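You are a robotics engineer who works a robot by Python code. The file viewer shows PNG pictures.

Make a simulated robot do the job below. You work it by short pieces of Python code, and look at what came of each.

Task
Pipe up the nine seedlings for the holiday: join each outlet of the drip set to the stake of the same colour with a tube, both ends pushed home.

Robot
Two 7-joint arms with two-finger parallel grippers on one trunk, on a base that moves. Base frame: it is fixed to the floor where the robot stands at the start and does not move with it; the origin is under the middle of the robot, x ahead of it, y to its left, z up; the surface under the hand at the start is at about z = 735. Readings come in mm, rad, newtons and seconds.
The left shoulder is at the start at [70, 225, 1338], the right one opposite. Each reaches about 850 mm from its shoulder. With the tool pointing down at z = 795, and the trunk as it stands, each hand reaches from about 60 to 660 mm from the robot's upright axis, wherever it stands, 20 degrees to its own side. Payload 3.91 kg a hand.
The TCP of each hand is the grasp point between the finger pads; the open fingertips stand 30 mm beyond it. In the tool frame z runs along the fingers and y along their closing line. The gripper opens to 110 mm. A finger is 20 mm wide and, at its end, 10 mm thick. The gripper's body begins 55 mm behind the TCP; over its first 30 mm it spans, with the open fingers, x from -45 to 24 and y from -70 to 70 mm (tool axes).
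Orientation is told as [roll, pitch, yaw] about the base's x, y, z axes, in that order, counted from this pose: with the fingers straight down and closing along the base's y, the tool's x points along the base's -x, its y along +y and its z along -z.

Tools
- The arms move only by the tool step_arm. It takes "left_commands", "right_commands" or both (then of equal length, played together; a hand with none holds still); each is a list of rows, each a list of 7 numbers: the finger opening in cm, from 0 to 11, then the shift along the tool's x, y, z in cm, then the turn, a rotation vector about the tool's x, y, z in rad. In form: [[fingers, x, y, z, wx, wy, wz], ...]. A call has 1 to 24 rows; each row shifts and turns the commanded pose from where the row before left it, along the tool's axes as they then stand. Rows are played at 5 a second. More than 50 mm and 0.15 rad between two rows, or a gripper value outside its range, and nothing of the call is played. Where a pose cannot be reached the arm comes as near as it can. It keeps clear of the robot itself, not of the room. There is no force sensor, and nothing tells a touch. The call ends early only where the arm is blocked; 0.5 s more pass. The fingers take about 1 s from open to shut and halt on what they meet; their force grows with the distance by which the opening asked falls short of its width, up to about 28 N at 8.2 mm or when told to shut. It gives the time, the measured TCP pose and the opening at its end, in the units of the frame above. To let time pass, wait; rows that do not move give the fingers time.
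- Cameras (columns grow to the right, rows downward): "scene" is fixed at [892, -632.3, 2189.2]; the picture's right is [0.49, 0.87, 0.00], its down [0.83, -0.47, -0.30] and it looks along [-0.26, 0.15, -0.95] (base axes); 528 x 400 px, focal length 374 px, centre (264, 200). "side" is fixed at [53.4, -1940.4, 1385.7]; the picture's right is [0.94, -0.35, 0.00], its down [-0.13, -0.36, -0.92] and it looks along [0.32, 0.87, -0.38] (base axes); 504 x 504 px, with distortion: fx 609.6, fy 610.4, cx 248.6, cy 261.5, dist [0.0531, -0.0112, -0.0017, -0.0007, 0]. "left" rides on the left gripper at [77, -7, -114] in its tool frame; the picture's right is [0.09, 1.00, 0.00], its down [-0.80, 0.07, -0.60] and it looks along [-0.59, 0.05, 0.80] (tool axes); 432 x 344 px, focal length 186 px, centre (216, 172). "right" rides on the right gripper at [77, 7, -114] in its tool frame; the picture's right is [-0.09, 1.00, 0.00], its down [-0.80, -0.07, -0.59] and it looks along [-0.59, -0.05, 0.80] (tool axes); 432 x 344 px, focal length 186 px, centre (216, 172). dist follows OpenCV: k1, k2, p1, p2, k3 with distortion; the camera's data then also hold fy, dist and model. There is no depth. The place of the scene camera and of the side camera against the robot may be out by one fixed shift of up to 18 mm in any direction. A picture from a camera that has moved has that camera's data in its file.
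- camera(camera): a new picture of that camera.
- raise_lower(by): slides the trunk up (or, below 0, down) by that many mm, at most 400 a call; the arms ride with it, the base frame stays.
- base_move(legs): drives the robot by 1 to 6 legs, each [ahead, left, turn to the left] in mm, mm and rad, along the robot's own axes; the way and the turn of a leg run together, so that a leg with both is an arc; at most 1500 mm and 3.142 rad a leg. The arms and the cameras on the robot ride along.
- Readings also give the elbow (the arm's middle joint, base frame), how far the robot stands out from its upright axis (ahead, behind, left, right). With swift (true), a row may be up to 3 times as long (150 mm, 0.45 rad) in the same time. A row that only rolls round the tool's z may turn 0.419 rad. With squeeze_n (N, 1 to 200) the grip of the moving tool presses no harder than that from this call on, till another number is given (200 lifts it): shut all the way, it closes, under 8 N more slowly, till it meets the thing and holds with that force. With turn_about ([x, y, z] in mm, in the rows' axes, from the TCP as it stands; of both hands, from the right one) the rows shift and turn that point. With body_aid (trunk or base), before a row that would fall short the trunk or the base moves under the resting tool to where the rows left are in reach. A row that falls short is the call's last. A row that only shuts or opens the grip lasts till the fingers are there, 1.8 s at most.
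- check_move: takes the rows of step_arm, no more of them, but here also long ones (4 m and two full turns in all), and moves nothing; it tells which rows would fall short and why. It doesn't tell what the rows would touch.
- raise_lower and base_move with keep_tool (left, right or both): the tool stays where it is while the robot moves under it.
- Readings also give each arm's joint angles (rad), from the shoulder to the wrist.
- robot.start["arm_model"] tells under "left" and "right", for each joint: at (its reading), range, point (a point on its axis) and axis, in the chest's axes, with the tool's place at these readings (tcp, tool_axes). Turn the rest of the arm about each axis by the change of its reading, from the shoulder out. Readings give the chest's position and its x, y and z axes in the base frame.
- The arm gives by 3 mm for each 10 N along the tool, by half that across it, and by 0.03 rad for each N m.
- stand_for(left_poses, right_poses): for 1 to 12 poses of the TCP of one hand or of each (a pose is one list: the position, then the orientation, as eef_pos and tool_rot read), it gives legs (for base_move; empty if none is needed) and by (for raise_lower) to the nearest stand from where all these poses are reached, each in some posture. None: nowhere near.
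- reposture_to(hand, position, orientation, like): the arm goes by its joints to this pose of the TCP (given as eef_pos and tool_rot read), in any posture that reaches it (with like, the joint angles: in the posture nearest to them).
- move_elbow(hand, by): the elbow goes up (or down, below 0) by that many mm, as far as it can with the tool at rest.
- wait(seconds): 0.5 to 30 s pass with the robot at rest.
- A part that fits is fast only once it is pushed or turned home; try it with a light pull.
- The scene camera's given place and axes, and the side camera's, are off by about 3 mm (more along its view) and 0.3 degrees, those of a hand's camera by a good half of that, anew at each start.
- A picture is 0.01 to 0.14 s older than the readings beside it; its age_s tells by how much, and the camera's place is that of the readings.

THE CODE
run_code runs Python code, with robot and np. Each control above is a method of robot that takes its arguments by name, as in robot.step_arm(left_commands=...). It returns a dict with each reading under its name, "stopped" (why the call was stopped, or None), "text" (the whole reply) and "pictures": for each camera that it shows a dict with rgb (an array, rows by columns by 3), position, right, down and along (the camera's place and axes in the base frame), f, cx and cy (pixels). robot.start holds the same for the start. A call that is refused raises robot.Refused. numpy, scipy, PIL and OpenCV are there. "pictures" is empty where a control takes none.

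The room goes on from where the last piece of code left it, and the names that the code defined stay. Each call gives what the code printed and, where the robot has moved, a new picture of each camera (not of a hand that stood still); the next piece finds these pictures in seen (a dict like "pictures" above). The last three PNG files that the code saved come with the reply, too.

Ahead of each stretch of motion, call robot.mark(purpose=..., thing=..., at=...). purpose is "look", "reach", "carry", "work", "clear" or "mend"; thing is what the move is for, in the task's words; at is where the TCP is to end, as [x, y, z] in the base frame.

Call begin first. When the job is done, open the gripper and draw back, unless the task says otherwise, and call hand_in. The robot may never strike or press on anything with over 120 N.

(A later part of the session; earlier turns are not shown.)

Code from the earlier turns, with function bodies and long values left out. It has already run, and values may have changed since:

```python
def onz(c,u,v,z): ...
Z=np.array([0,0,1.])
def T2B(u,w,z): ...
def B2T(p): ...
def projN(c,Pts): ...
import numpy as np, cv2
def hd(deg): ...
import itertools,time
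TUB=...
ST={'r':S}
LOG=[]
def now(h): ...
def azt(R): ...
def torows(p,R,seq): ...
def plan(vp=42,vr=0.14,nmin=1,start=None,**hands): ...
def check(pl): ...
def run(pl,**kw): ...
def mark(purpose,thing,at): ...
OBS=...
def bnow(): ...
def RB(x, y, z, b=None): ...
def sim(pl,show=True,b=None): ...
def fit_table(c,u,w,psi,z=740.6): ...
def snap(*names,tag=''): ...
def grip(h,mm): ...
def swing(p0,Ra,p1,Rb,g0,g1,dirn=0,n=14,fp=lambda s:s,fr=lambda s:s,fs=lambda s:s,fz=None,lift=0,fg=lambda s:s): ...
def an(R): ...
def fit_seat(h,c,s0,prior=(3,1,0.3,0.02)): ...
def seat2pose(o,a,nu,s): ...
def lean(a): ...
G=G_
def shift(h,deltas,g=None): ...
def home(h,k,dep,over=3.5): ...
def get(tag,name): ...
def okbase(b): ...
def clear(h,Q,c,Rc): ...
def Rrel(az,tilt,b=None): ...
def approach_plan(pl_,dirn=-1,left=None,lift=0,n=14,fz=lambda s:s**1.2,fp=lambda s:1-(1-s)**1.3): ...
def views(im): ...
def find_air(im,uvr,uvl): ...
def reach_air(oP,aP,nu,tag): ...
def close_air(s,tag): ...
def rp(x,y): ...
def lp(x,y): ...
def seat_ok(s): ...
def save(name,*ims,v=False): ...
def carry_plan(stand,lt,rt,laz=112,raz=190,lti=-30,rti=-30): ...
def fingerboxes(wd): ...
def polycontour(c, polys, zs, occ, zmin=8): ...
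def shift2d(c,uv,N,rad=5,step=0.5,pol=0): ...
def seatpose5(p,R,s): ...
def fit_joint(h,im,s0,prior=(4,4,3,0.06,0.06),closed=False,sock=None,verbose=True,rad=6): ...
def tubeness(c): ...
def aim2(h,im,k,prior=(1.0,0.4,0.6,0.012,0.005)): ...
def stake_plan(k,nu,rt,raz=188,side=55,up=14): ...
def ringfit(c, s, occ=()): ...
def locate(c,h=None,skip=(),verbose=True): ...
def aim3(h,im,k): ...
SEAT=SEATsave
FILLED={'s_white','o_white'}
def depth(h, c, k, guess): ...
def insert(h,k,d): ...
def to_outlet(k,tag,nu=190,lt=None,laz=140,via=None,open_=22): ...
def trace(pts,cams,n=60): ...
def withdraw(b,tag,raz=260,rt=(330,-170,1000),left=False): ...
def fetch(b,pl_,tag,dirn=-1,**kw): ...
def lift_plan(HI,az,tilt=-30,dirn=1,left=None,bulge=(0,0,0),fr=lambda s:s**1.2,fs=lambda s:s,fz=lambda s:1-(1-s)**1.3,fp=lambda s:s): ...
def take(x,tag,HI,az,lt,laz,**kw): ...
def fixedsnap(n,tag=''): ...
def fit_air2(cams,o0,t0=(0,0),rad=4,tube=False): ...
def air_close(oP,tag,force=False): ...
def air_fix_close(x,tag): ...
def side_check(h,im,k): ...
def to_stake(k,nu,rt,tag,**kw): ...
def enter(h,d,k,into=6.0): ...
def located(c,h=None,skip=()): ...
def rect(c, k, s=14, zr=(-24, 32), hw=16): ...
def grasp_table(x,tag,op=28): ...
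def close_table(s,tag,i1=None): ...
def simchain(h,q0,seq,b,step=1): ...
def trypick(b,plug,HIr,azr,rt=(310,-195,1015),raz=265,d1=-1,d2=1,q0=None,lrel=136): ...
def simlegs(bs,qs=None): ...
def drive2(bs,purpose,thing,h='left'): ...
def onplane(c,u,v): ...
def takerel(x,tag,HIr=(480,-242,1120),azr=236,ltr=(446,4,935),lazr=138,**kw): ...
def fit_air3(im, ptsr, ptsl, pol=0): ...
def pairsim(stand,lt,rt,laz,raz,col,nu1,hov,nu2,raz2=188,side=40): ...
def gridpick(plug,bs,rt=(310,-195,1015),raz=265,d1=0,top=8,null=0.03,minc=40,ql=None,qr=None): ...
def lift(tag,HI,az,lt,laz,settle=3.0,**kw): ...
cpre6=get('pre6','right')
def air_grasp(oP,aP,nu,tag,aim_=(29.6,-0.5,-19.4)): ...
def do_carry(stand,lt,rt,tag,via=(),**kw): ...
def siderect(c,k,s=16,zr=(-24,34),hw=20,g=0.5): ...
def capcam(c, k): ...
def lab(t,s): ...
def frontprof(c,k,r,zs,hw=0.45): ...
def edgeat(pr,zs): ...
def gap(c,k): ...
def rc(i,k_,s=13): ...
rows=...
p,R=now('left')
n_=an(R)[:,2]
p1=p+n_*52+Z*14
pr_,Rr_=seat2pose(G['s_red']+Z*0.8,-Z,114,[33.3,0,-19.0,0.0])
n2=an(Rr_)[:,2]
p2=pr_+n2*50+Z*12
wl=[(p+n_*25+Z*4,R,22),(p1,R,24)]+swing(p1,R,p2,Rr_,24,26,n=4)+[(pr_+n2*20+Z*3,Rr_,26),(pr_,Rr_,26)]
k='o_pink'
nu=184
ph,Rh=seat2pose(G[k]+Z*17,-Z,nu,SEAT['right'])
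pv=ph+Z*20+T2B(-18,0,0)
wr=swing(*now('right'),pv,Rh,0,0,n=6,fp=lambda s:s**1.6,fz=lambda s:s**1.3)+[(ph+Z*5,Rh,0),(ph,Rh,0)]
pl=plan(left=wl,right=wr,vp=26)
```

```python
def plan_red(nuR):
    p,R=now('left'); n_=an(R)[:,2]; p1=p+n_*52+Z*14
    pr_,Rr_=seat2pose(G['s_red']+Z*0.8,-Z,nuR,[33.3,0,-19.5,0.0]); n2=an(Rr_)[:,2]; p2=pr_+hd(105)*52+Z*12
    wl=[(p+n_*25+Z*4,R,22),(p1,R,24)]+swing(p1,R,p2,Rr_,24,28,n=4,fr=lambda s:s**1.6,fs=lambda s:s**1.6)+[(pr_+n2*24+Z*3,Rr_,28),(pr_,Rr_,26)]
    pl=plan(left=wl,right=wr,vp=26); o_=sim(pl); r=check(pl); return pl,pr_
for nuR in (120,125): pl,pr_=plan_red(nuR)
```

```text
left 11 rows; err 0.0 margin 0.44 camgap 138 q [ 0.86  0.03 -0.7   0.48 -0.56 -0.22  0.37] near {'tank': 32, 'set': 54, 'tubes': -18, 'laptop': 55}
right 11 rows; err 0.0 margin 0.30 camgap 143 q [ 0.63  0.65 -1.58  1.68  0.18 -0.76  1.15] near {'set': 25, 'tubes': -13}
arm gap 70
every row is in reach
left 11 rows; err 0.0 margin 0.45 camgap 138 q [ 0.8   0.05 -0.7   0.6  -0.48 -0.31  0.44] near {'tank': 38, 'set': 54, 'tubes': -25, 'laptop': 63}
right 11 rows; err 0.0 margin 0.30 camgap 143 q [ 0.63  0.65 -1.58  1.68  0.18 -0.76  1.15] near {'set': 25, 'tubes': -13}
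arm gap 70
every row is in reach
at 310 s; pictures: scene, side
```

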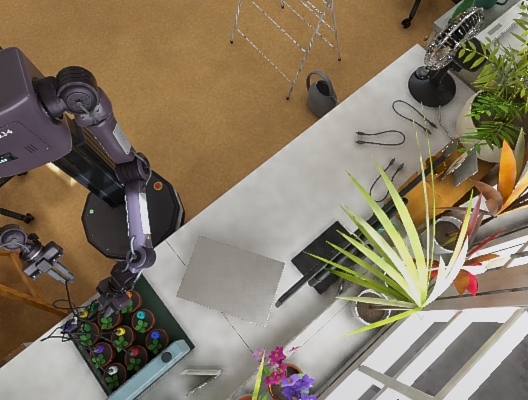

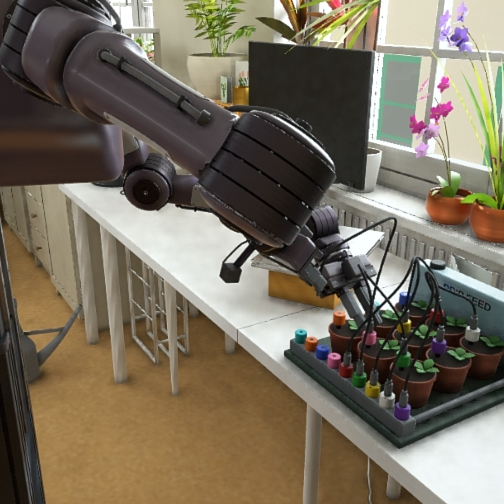

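```python
pl,pr_=plan_red(120)
mark('mend','tube',pr_); run(pl); im=snap('right','left',tag='hovr6')
s,i1=fit_seat('right',im['right'],SEAT['right'],prior=(1.0,0.4,0.1,0.005))
d,t=aim3('right',im,k)
cl=located(im['left']); print('red plug in left hand',(G['s_red']-cl['tp'])@an(cl['tR']))
save('a.png',t,i1,rect(capcam(im['left'],'s_red')[0],'s_red',s=13,zr=(-6,31),hw=24))
```

```text
left 11 rows; err 0.0 margin 0.44 camgap 138 q [ 0.86  0.03 -0.7   0.48 -0.56 -0.22  0.37] near {'tank': 32, 'set': 54, 'tubes': -18, 'laptop': 55}
right 11 rows; err 0.0 margin 0.30 camgap 143 q [ 0.63  0.65 -1.58  1.68  0.18 -0.76  1.15] near {'set': 25, 'tubes': -13}
arm gap 70
every row is in reach
left off [ 1.71 -0.57  0.02] rot 0.004
right off [-0.82 -0.26  0.25] rot 0.005
right seat a,y,n [ 33.37  -0.57 -22.79] lean 0.0 sd [0.2  0.17 0.1 ] (32, 0.3627841530784608)
right pose error [-0.09 -0.31 -0.45] [-0.16  0.   -0.01] sd [0.63 0.46 0.41] {'o_teal': (-0.1, 0.1), 'o_orange': (0.1, -0.2), 'o_pink': (-0.0, 0.1)}
tip to hole: y 0.56 n -1.15 down 6.70 axis lean [-0.26 -0.11]
red plug in left hand [ 33.59  -0.46 -18.18]
at 313 s; pictures: scene, right, left, side, a.png
```

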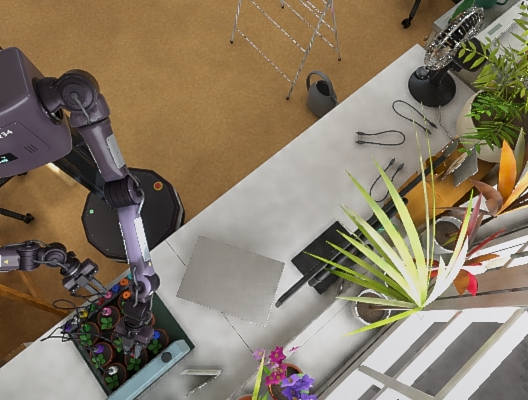

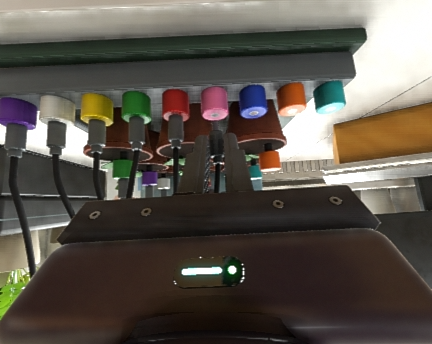

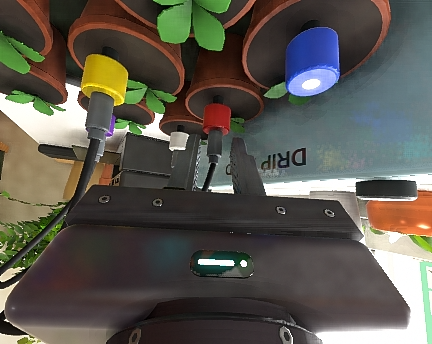

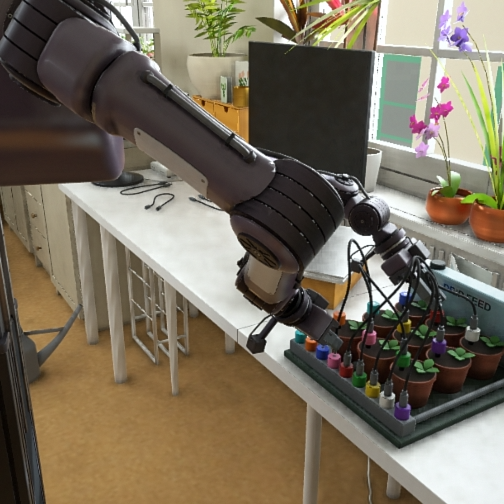

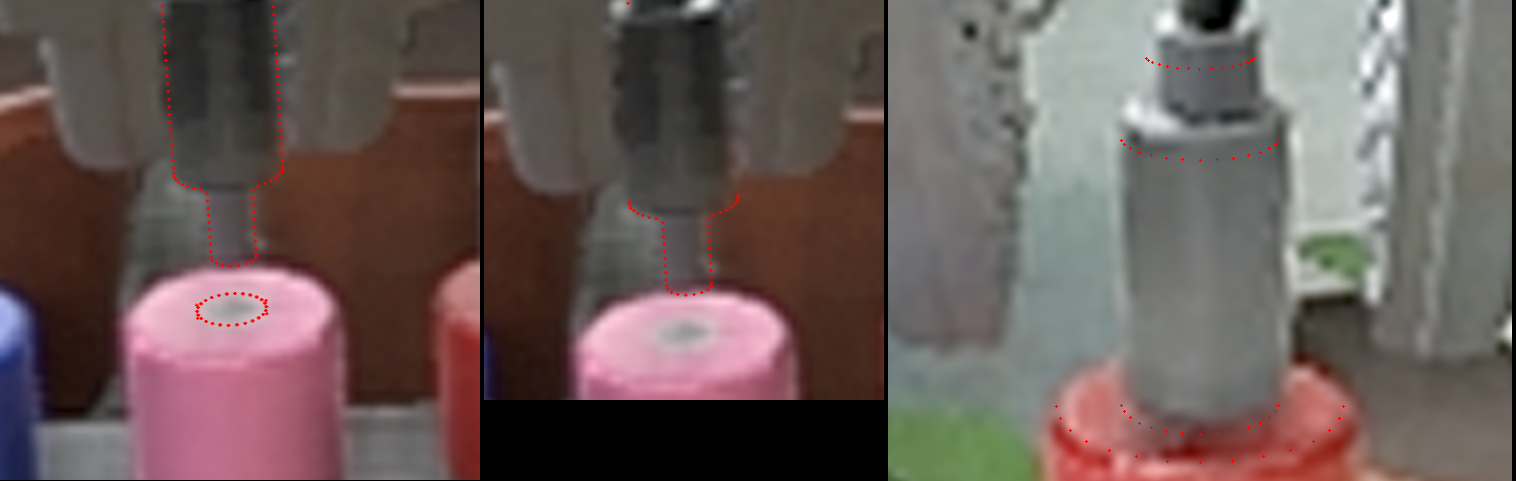

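```python
def release(h,k,relax=3.2):
    p,R=now(h); seq=[(p+Z*relax*0.6,R,0),(p+Z*relax,R,22)]
    run({h:(torows(p,R,seq),seq)}); grip(h,22); c=snap(h,tag='rel')[h]
    return rect(capcam(c,k)[0],k,s=13,zr=(-6,31),hw=18)
def repush(h,k,by=6.5):
    p,R=now(h); mark('mend','tube',p-Z*1); grip(h,0); run(shift(h,[-Z*by*f for f in (0.35,0.3,0.2,0.15)]))
    c=snap(h,tag='repush')[h]; t=rect(capcam(c,k)[0],k,s=13,zr=(-6,31),hw=18)
    return [t,release(h,k)]
def insert2(h,k,d,over=4.3):
    dep,t1=enter(h,d,k); T=[t1]
    if dep<1.8: print('NOT IN'); return False,T
    dep2,t2=home(h,k,dep,over=over); T.append(rect(capcam(get('home',h),k)[0],k,s=13,zr=(-6,31),hw=18))
    if dep2<9.0: print('NOT HOME'); return False,T
    FILLED.add(k); return True,T
T=repush('left','s_red'); save('b.png',*T)
okk,T=insert2('right',k,d); save('a.png',*T); print(okk)
```

```text
left width 11.8 None
left off [-0.14  0.33  6.2 ] rot 0.009
left off [-0.32  2.09 -5.6 ] rot 0.008
left width 21.5 None
right off [1.56 0.61 1.3 ] rot 0.003
depth 3.3 (sd 0.4, 3 sockets) y -0.0 n 0.6
right off [-0.83 -1.17  5.49] rot 0.013
depth 9.1 (sd 0.5, 2 sockets) y 0.1 n 0.0
True
at 319 s; pictures: scene, right, left, side, b.png, a.png
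```

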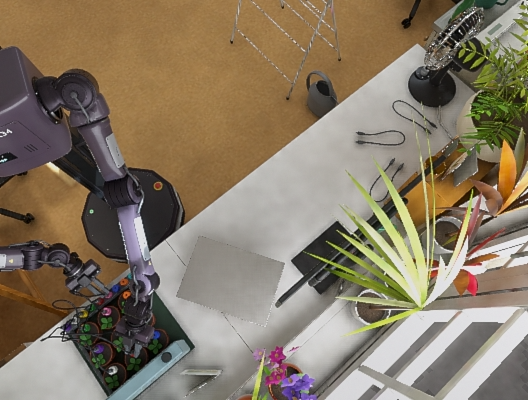

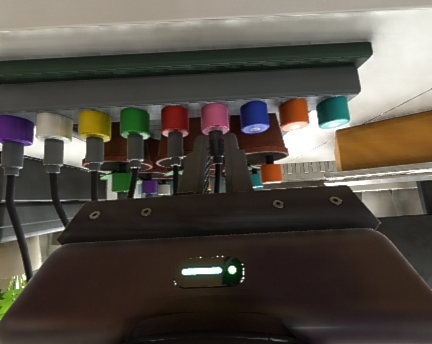

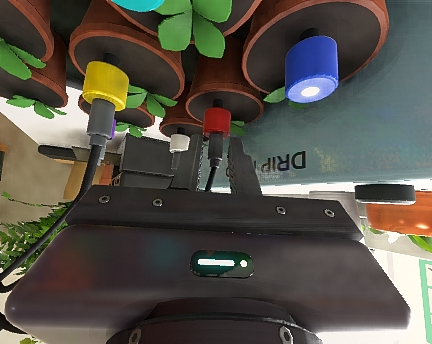

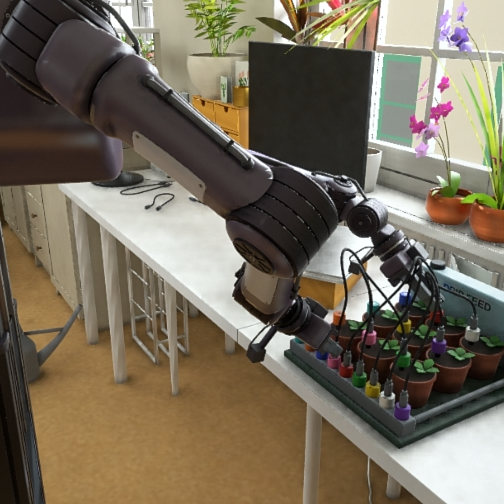

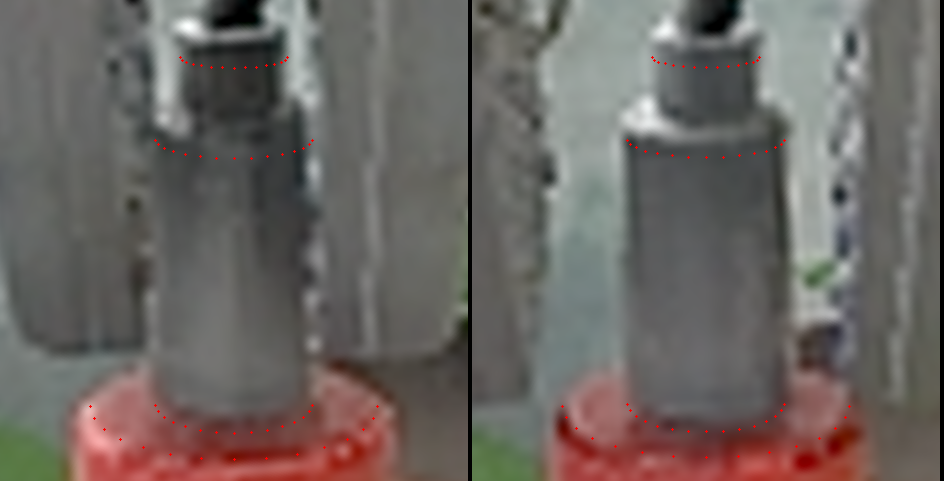

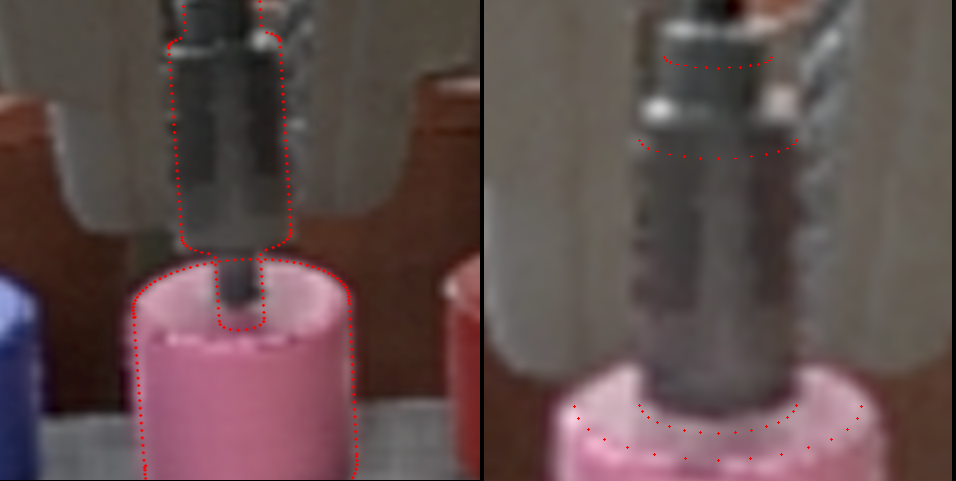

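```python
def rc2(c,k,s=13,hw=14): return rect(capcam(c,k)[0],k,s=s,zr=(-8,31),hw=hw)
c0=get('home','right'); z0=now('right')[0][2]
mark('work','tube',now('right')[0]-Z*1)
run(shift('right',[-Z*2.2,-Z*1.8])); c1=snap('right',tag='home2')['right']; print('moved',now('right')[0][2]-z0); dep,_=depth('right',c1,k,10)
save('a.png',rc2(c0,k),rc2(c1,k),rc2(c1,'o_red'),rc2(c1,'o_green'))
```

```text
right off [0.73 1.19 3.  ] rot 0.012
moved -1.0
depth 10.1 (sd 0.5, 2 sockets) y -0.4 n 1.9
at 320 s; pictures: scene, side, a.png
```

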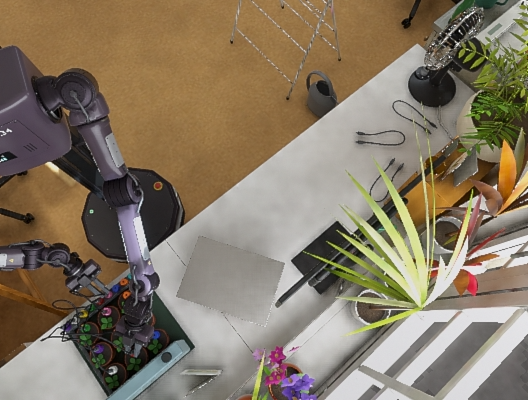

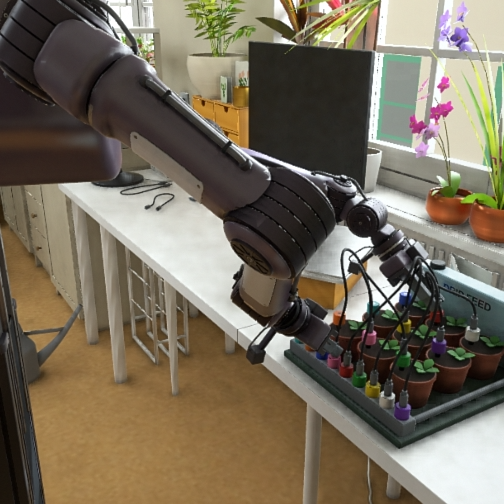

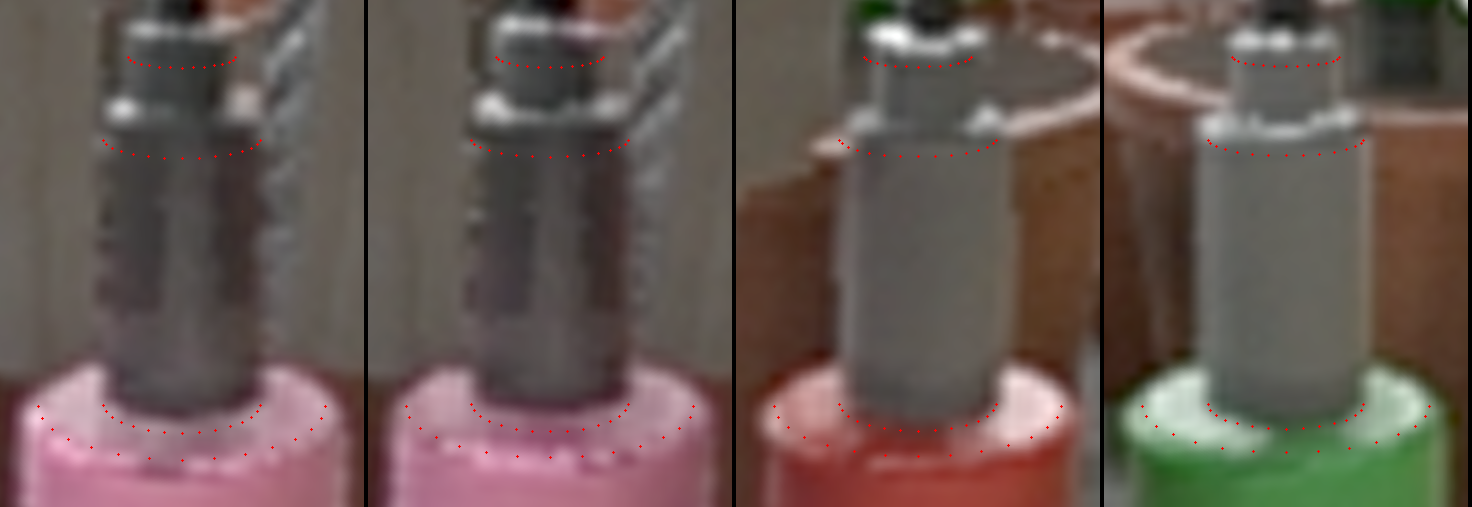

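```python
p,R=now('right'); F=an(R); n_=F[:,2]*[1,1,0]
for t_ in ('hovr6','in','home','home2'):
    c=get(t_,'right'); cw=located(c); print(t_,B2T(c['tp']),B2T(cw['tp']),np.round(azt(c['tR']),2),((G[k]-c['tp'])@an(c['tR'])).round(2))
run(shift('right',[-n_*1.5,-n_*1.5])); c2=snap('right',tag='home3')['right']; print('moved',B2T(now('right')[0]-p)); dep,_=depth('right',c2,k,10)
save('a.png',rc2(c1,k),rc2(c2,k),rc2(c2,'o_red'),rc2(c2,'o_green'))
```

```text
hovr6 [  311.27 -1169.04   844.3 ] [  311.27 -1169.28   843.76] [-175.93  -44.75] [ 49.93   0.01 -23.86]
in [  313.23 -1167.78   833.7 ] [  312.77 -1168.59   833.8 ] [-176.01  -44.86] [ 39.39  -1.04 -21.69]
home [  312.4  -1168.95   828.2 ] [  311.74 -1168.78   827.73] [-176.27  -45.55] [ 34.15   0.11 -22.17]
home2 [  313.13 -1167.76   827.2 ] [  313.02 -1168.19   826.44] [-176.42  -46.24] [ 33.4   -1.02 -20.98]
right off [-2.45  0.02 -0.4 ] rot 0.009
moved [ 0.55  0.2  -0.4 ]
depth 10.6 (sd 0.5, 2 sockets) y -0.7 n 1.8
at 321 s; pictures: scene, side, a.png
```

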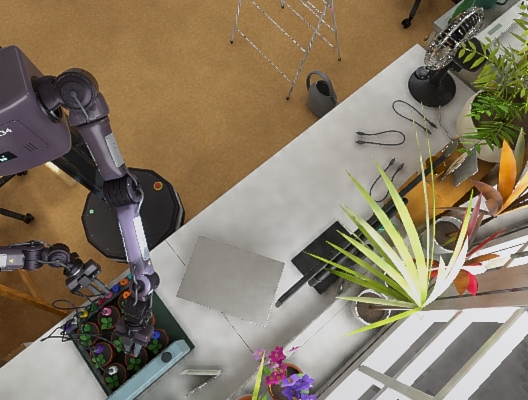

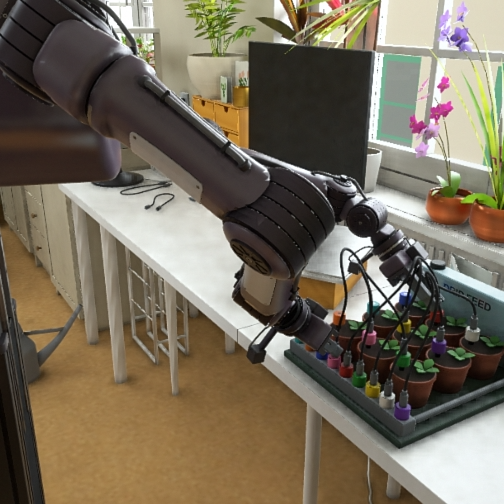

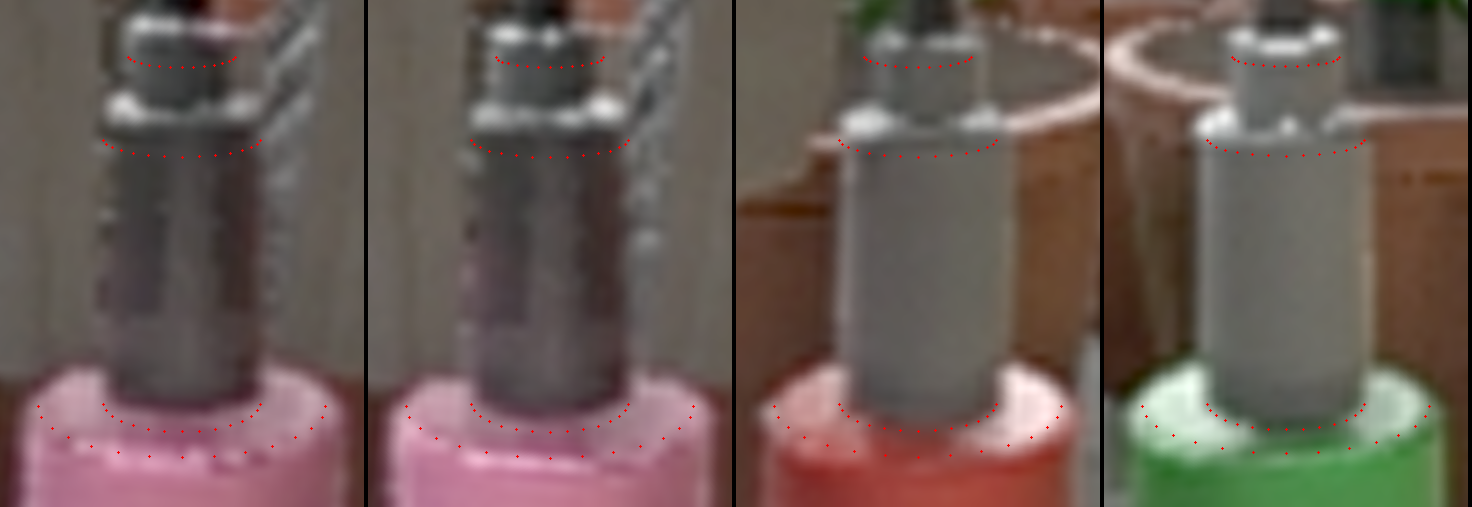

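```python
p,R=now('right'); mark('clear','tube',p+Z*2)
run(shift('right',[Z*4+n_*1.3,Z*3.5+n_*1.0])); grip('right',22); c3=snap('right',tag='rel')['right']; print('moved',B2T(now('right')[0]-p),azt(now('right')[1]))
save('a.png',rc2(c2,k),rc2(c3,k),rc2(c3,'o_red'),rc2(c3,'o_green'),rc2(c3,'o_yellow'))
```

```text
right off [ 1.79 -0.37 -7.5 ] rot 0.013
right width 22.4 None
moved [-0.71  0.54 -1.5 ] (np.float64(-175.9865493754691), np.float64(-44.97727288425348))
at 322 s; pictures: scene, right, side, a.png
```

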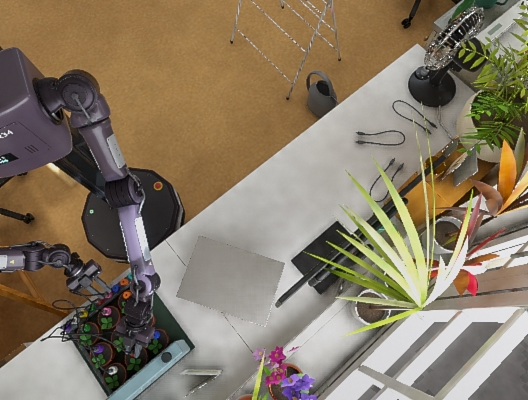

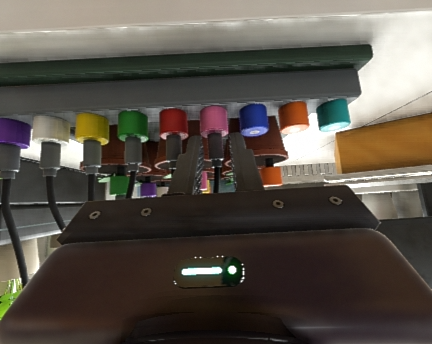

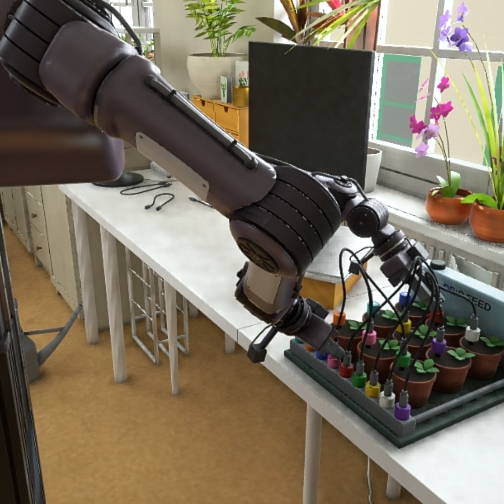

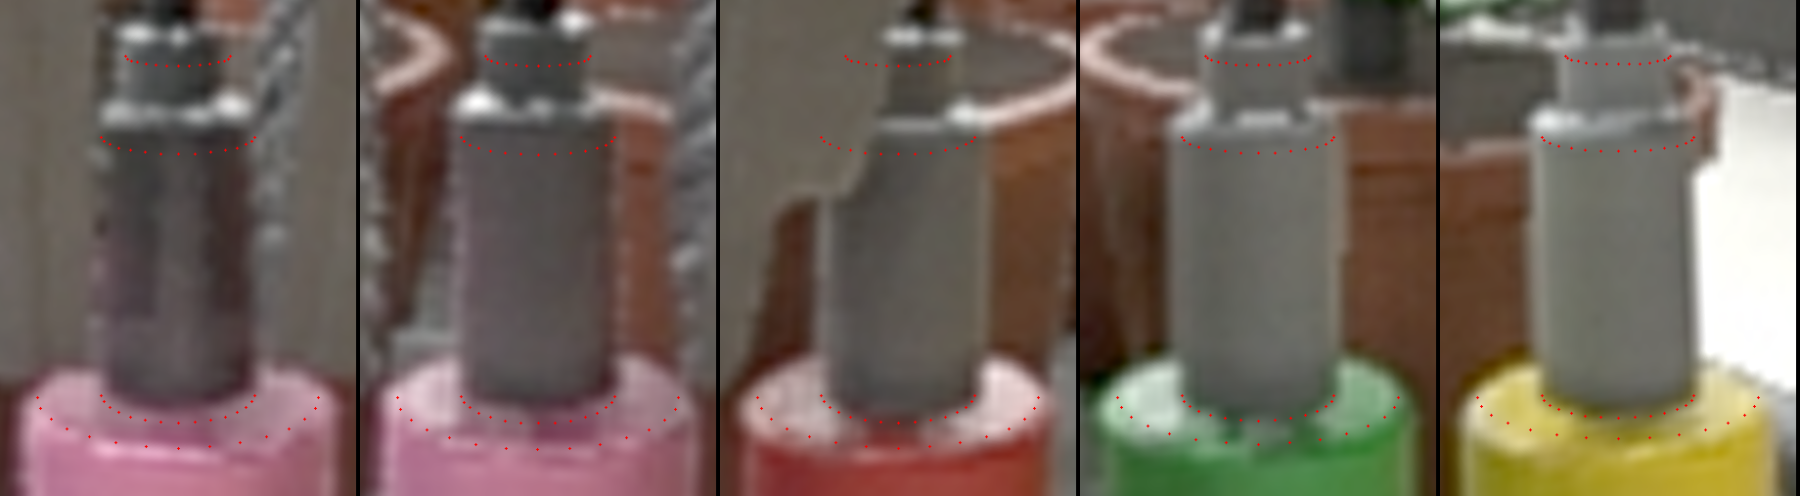

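```python
p,R=now('right'); cw=located(c3); s=(G[k]-cw['tp'])@an(cw['tR']); print('cap in hand',s); F=an(R); n_=F[:,2]*[1,1,0]
mark('mend','tube',p+Z*1)
run(shift('right',[F@np.array([s[0]-33.6,s[1],s[2]+21.5])],g=22)); grip('right',0); c4=snap('right',tag='regrip6')['right']; p4=now('right')[0]
run(shift('right',[(-Z*7.5-n_*2.5)*f for f in (0.35,0.3,0.2,0.15)])); c5=snap('right',tag='regrip6b')['right']; print('moved',B2T(now('right')[0]-p4),azt(now('right')[1]))
save('a.png',rc2(c3,k),rc2(c4,k),rc2(c5,k),rc2(c5,'o_red'),rc2(c5,'o_green'))
```

```text
cap in hand [ 30.66  -1.02 -21.46]
right off [ 0.41 -1.51  0.15] rot 0.000
right width 11.5 None
right off [-1.16  1.51  5.2 ] rot 0.009
moved [ 1.33  1.69 -2.3 ] (np.float64(-176.29014884898385), np.float64(-45.435574528438536))
at 325 s; pictures: scene, right, side, a.png
```

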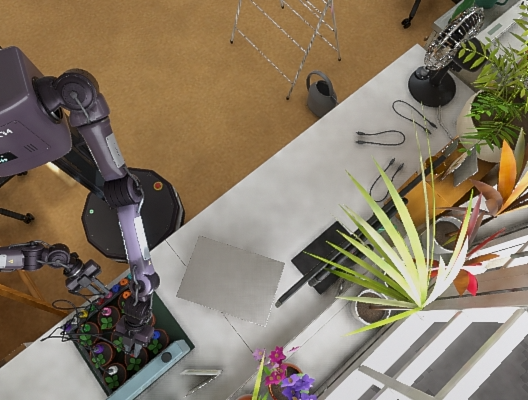

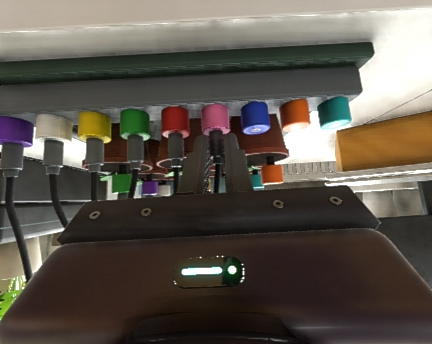

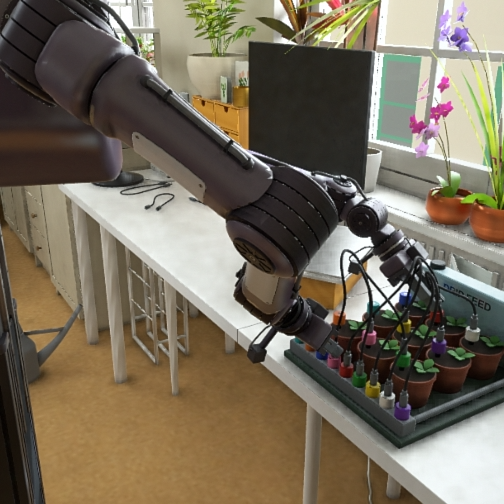

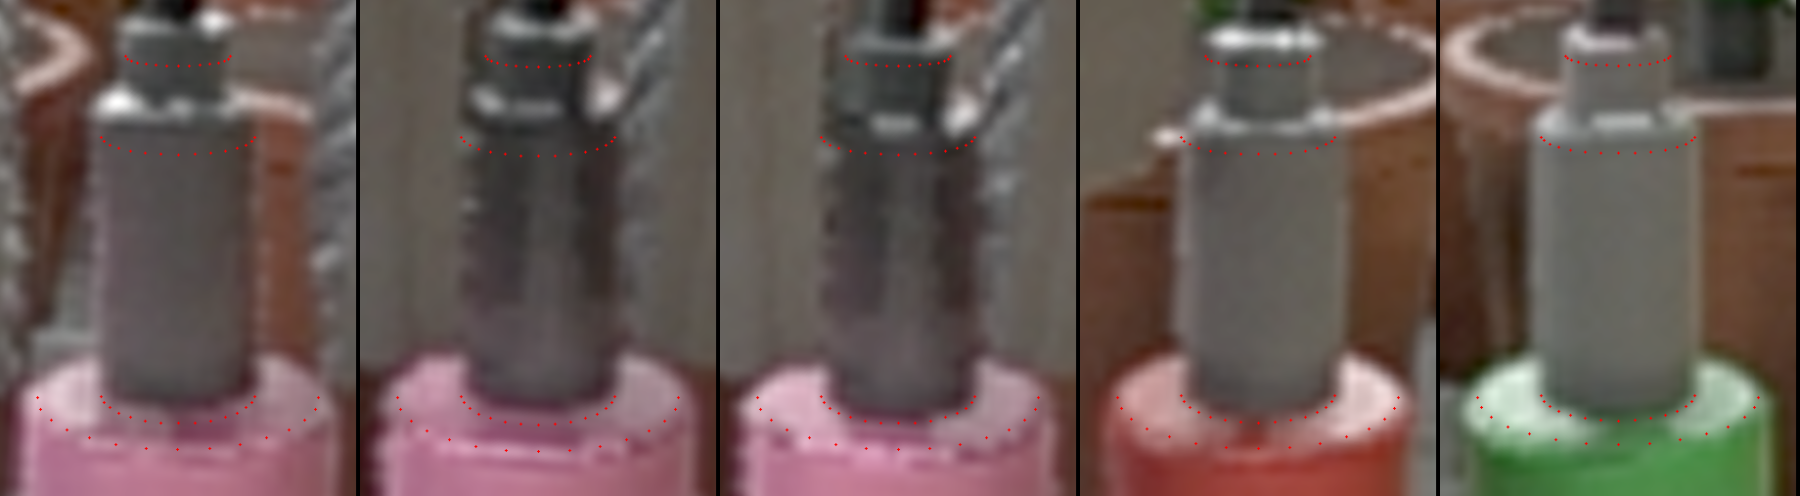

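```python
def hn(h): 
    n_=an(now(h)[1])[:,2]*[1,1,0]; return n_/np.linalg.norm(n_)
def release(h,k,relax=4.0):
    p,R=now(h); v=(Z+hn(h)/3)*relax; mark('clear','tube',p); seq=[(p+v*0.7,R,0),(p+v,R,22)]
    run({h:(torows(p,R,seq),seq)}); grip(h,22); return snap(h,tag='rel')[h]
def repush(h,k,by=7.5):
    p,R=now(h); mark('mend','tube',p-Z*1); grip(h,0); run(shift(h,[-(Z+hn(h)/3)*by*f for f in (0.35,0.3,0.2,0.15)]))
    print('moved',B2T(now(h)[0]-p)); return snap(h,tag='repush')[h]
c6=release('right',k)
cl0=get('rel','left'); cw=located(cl0); s=(G['s_red']-cw['tp'])@an(cw['tR']); print('red cap in hand',s)
p,R=now('left'); mark('mend','tube',p); run(shift('left',[an(R)@np.array([s[0]-33.3,s[1],0])],g=22))
cl1=repush('left','s_red')
save('a.png',rc2(c6,k),rc2(c6,'o_green'),rc2(cl0,'s_red'),rc2(cl1,'s_red'),rc2(cl1,'s_yellow'))
```

```text
right off [ 1.3  -0.62 -5.8 ] rot 0.012
right width 22.3 None
red cap in hand [ 29.98  -0.83 -19.77]
left off [-0.99 -0.09 -0.12] rot 0.004
left width 11.6 None
left off [-2.01  3.02  5.1 ] rot 0.011
moved [-0.77  0.24 -2.  ]
at 329 s; pictures: scene, right, left, side, a.png
```

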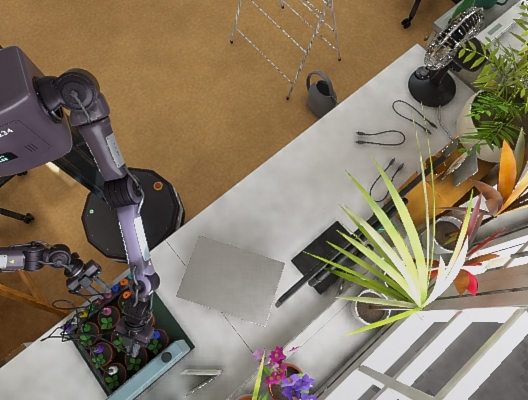

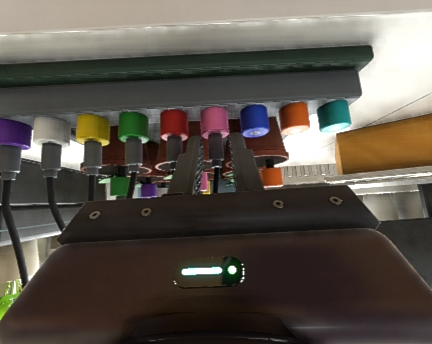

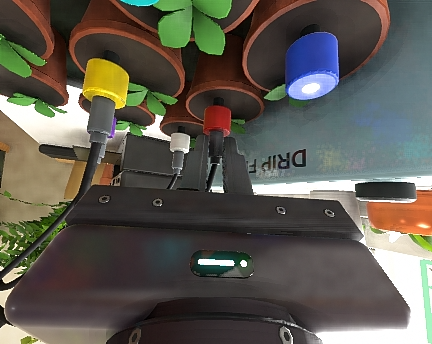

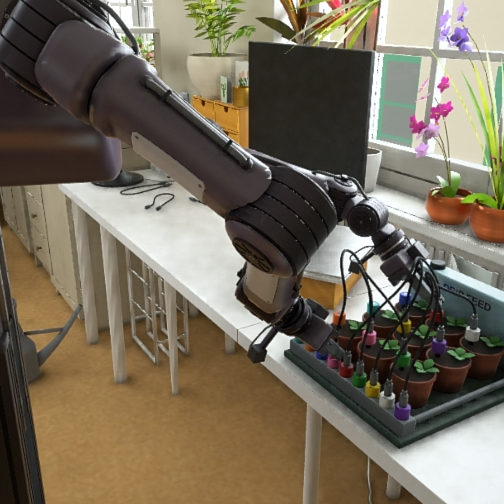

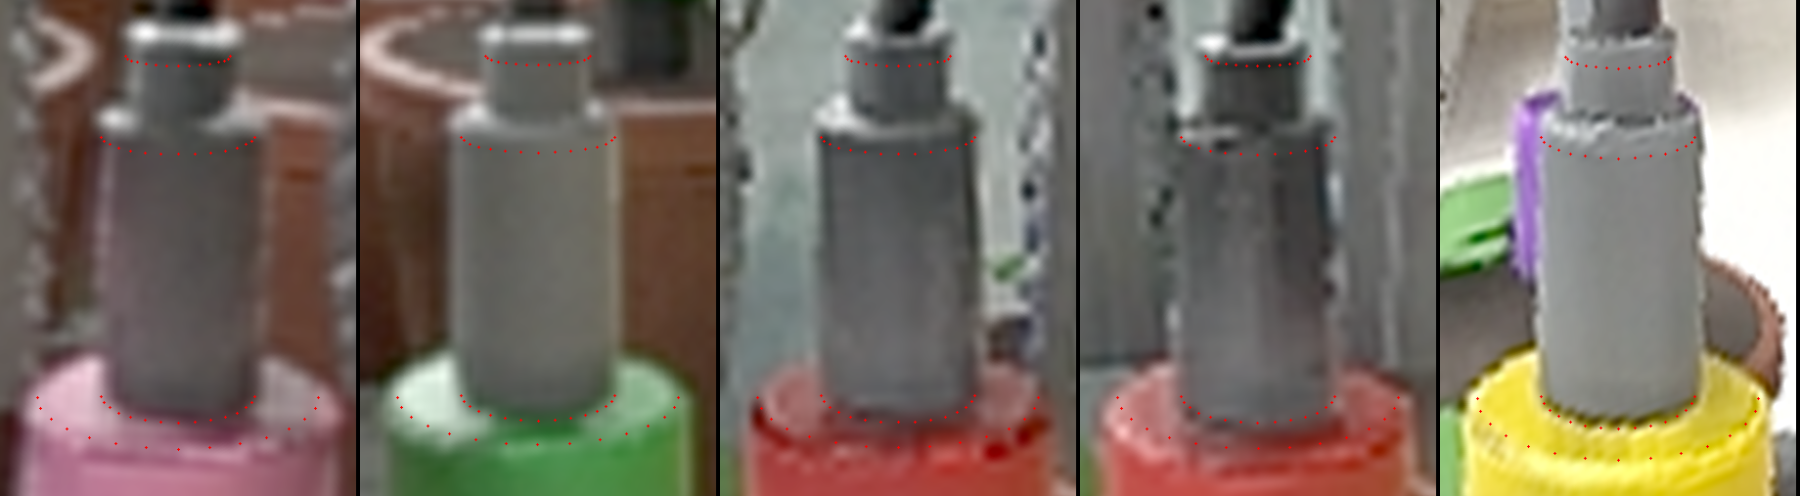

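```python
cl2=release('left','s_red'); save('a.png',rc2(cl1,'s_red'),rc2(cl2,'s_red'),rc2(cl2,'s_white'))
LT=(420,10,950); LAZ=145
L,t=simchain('left',ST['r']['left_joint angles'],swing(*now('left'),RB(*LT),Rrel(LAZ,-45),0,0,n=14),bnow()); print(t); qlt=L[-1]
print(OBS)
bs=list(itertools.product((-60,0),np.arange(-440,-19,60),(15,30,45,60,75,90,100),(1340,)))
for tn,i,d1 in (('T2',1,0),('T2',0,0),('T6',1,-1),('T6',1,1)):
    print(tn,i,d1); gridpick(TUB[tn][i],bs,d1=d1,top=6,ql=qlt,minc=0)
```

```text
left off [ 2.05 -2.43 -5.8 ] rot 0.002
left width 21.5 None
err 0.0 marg 0.42 camgap 131 q [ 0.27  0.7  -1.04  2.06 -0.16 -0.87  0.85] near {'tank': 48, 'set': 55, 'tubes': -15}
{'table': ((284, 1100), (-2200, 570), (0, 735)), 'chest': ((728, 900), (-125, 225), (735, 1070)), 'pot': ((680, 900), (20, 320), (1080, 1500)), 'monitor': ((740, 800), (-745, -90), (915, 1290)), 'fan': ((395, 560), (305, 580), (865, 1145)), 'fanbase': ((395, 600), (350, 555), (735, 790)), 'tank': ((622, 690), (-1360, -1050), (735, 895)), 'rack': ((-860, -200), (235, 760), (0, 1600)), 'leaves': ((620, 900), (-800, 100), (1290, 2000)), 'router': ((670, 860), (250, 470), (735, 790)), 'trestle': ((-600, 140), (-2400, -1445), (0, 760)), 'set': ((310, 690), (-1360, -1040), (735, 800)), 'tubes': ((315, 600), (-1370, -1170), (735, 1025))}
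T2 1 0
  [   0. -200.   90. 1340.] marg 0.24 end 0.31 [ 0.87  0.8  -2.25  0.63 -1.    1.08  2.24] {'fan': 89, 'leaves': 34} {}
  [   0. -140.   90. 1340.] marg 0.23 end 0.45 [ 0.78  1.   -2.04  0.86 -1.02  0.85  2.19] {'fan': 86, 'leaves': 34} {'rack': 50}
  [   0. -260.  100. 1340.] marg 0.22 end 0.30 [ 0.76  0.86 -2.27  0.52 -0.8   1.26  2.4 ] {'leaves': 53} {'rack': 87}
  [   0. -260.   90. 1340.] marg 0.06 end 0.06 [ 0.88  0.64 -2.5   0.41 -0.72  1.36  2.52] {'leaves': 34} {}
T2 0 0
  [   0. -140.   90. 1340.] marg 0.22 end 0.43 [ 0.72  1.   -2.05  0.78 -1.03  0.89  2.09] {'pot': 67, 'leaves': 34} {'rack': 50}
  [   0. -200.   90. 1340.] marg 0.19 end 0.27 [ 0.83  0.83 -2.29  0.59 -0.96  1.12  2.19] {'pot': 75, 'leaves': 34} {}
  [   0. -260.  100. 1340.] marg 0.14 end 0.30 [ 0.67  0.86 -2.27  0.43 -0.8   1.32  2.31] {'pot': 86, 'leaves': 53} {'rack': 87}
  [   0. -260.   90. 1340.] marg 0.04 end 0.04 [ 0.84  0.68 -2.52  0.4  -0.68  1.38  2.48] {'leaves': 34} {}
T6 1 -1
  [   0.  -20.   30. 1340.] marg 0.27 end 0.40 [ 0.88  0.52 -1.94  0.43 -0.07  0.91 -2.24] {'chest': 8, 'pot': 65, 'monitor': 40} {'fan': 64, 'rack': 61}
  [   0. -320.   60. 1340.] marg 0.27 end 0.28 [ 0.79  0.54 -1.69  0.31 -0.03  0.71 -2.  ] {'chest': 8, 'pot': 72, 'monitor': 40, 'leaves': 46} {}
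  [   0. -200.   60. 1340.] marg 0.26 end 0.77 [ 0.6   0.95 -1.52  0.8  -0.01  0.61 -2.14] {'chest': 8, 'pot': 56, 'monitor': 40, 'leaves': 50} {'rack': 49}
  [   0. -260.   60. 1340.] marg 0.26 end 0.62 [ 0.71  0.8  -1.58  0.65 -0.05  0.62 -2.1 ] {'chest': 8, 'pot': 64, 'monitor': 40, 'leaves': 50} {}
  [   0. -380.   75. 1340.] marg 0.26 end 0.38 [ 0.63  0.77 -1.46  0.41  0.    0.66 -1.97] {'chest': 8, 'pot': 70, 'monitor': 40, 'leaves': 29} {}
  [   0. -260.   75. 1340.] marg 0.25 end 0.80 [ 0.31  1.08 -1.32  0.83  0.18  0.59 -1.96] {'chest': 8, 'pot': 58, 'monitor': 40, 'leaves': 29} {}
T6 1 1
  [   0. -320.   60. 1340.] marg 0.03 end 0.14 [ 0.7   0.3   1.26  0.17 -0.29 -0.91  1.51] {'chest': 8, 'monitor': 30, 'leaves': 48} {}
  [   0. -200.   60. 1340.] marg 0.02 end 0.22 [ 0.46  0.6   0.11  0.26 -1.09 -0.05  2.69] {'chest': 8, 'monitor': 29, 'leaves': 50} {'rack': 49}
  [   0. -260.  100. 1340.] marg 0.01 end 0.02 [ 2.76  2.35 -2.54  0.31 -1.04  0.51  2.96] {'chest': 8, 'monitor': 27, 'leaves': 45} {'rack': 87}
at 330 s; pictures: scene, left, side, a.png
```

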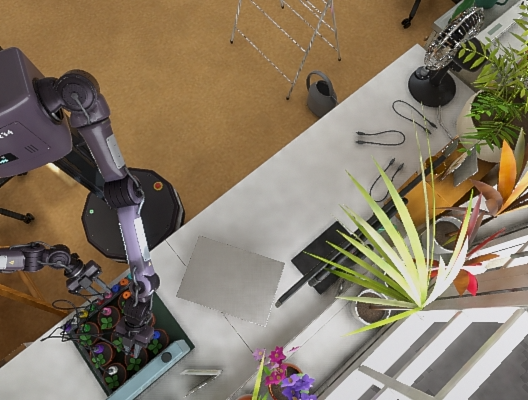

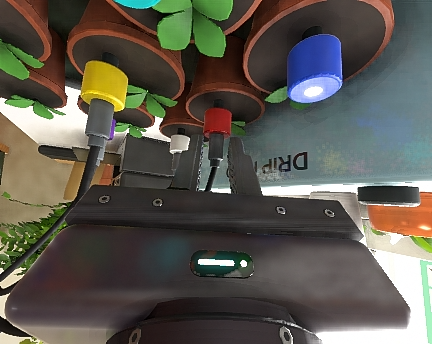

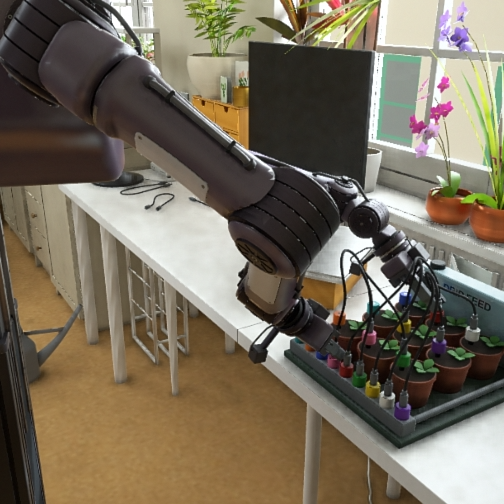

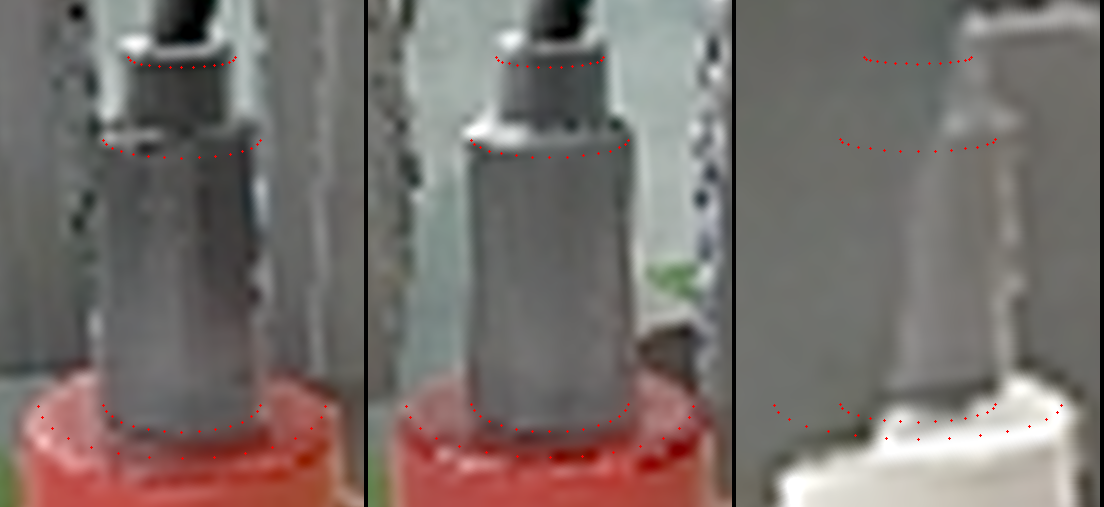

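```python
c=cpre6
for px in ((311,41.5),(250,20),(195,0.5)): print('chest foot',B2T(onz(c,*px,735)).round())
x6,i6=fit_table(c,*TUB['T6'][1],z=741.8)
ch=get('hi6','right'); x2,i2=fit_table(ch,*TUB['T2'][1],z=741.8); x2b,i2b=fit_table(ch,*TUB['T2'][0],z=741.8)
save('a.png',i6,i2,i2b)
bs=list(itertools.product((-40,0),np.arange(-300,-19,40),(75,82,90,97),(1340,1290,1240)))
for tn,i,d1 in (('T2',1,0),):
    print(tn,i,d1); gridpick(TUB[tn][i],bs,d1=d1,top=16,ql=qlt,minc=40)
```

```text
chest foot [ 733. -127.  735.]
chest foot [733. -52. 735.]
chest foot [732.  22. 735.]
plug [624.15  28.25 101.14] sd [0.11 0.2  0.53] (75, 0.263532988604008) {np.str_('body'): -0.2, np.str_('nose'): -0.16, np.str_('collar'): -0.05}
plug [ 446.1    19.08 -139.01] sd [0.38 0.36 1.09] (39, 0.19184789558365548) {np.str_('body'): 0.0, np.str_('nose'): 0.09, np.str_('collar'): 0.11}
plug [ 474.62  -10.53 -133.9 ] sd [0.32 0.33 0.95] (42, 0.1963829997561959) {np.str_('body'): -0.13, np.str_('nose'): 0.07, np.str_('collar'): 0.04}
T2 1 0
  [   0. -220.   97. 1340.] marg 0.24 end 0.39 [ 0.78  0.91 -2.17  0.64 -0.93  1.11  2.27] {'leaves': 46} {'rack': 63}
  [   0. -260.   97. 1340.] marg 0.22 end 0.22 [ 0.81  0.79 -2.34  0.49 -0.79  1.29  2.42] {'leaves': 46} {}
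  [ -40. -180.   90. 1340.] marg 0.17 end 0.19 [ 0.82  0.79 -2.38  0.51 -0.87  1.23  2.26] {'fan': 87, 'leaves': 74} {'rack': 49}
  [   0. -220.   82. 1240.] marg 0.14 end 0.19 [ 1.29  0.84 -2.34  0.93 -1.28  0.95  2.18] {'fan': 88, 'leaves': 44} {}
  [   0. -180.   75. 1240.] marg 0.14 end 0.18 [ 1.31  0.77 -2.34  0.99 -1.29  0.88  2.19] {'fan': 87, 'leaves': 47} {'rack': 79}
  [   0. -180.   82. 1240.] marg 0.13 end 0.20 [ 1.27  0.99 -2.25  1.09 -1.27  0.8   2.2 ] {'fan': 87, 'leaves': 42} {'rack': 86}
  [ -40. -180.   82. 1290.] marg 0.12 end 0.12 [ 1.07  0.74 -2.45  0.65 -1.15  1.13  2.09] {'fan': 82, 'leaves': 68} {'rack': 69}
  [   0. -300.   97. 1290.] marg 0.12 end 0.12 [ 1.    0.82 -2.45  0.57 -0.96  1.32  2.33] {'leaves': 46} {}
  [ -40. -260.   97. 1340.] marg 0.11 end 0.13 [ 0.69  0.77 -2.44  0.28 -0.41  1.48  2.7 ] {'leaves': 86} {'rack': 73}
  [   0. -300.   97. 1340.] marg 0.11 end 0.11 [ 0.78  0.71 -2.46  0.32 -0.5   1.45  2.71] {'leaves': 47} {}
  [   0. -260.   97. 1290.] marg 0.10 end 0.30 [ 0.99  0.96 -2.26  0.73 -1.09  1.11  2.21] {'fan': 86, 'leaves': 46} {}
  [   0. -260.   90. 1240.] marg 0.10 end 0.21 [ 1.24  0.92 -2.36  0.86 -1.26  1.03  2.17] {'fan': 87, 'leaves': 45} {}
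  [   0. -220.   97. 1290.] marg 0.09 end 0.23 [ 0.83  1.09 -1.93  0.83 -1.24  0.88  2.08] {'fan': 80, 'leaves': 46} {'rack': 63}
  [   0. -220.   75. 1240.] marg 0.09 end 0.09 [ 1.31  0.6  -2.47  0.8  -1.27  1.08  2.17] {'fan': 89, 'leaves': 47} {}
  [ -40. -220.   90. 1290.] marg 0.08 end 0.11 [ 1.01  0.82 -2.45  0.61 -1.06  1.23  2.15] {'fan': 85, 'leaves': 74} {'rack': 63}
  [ -40. -180.   82. 1240.] marg 0.06 end 0.16 [ 1.25  0.9  -2.38  0.88 -1.31  0.96  2.04] {'fan': 80, 'leaves': 77} {'rack': 69}
at 330 s; pictures: a.png
```

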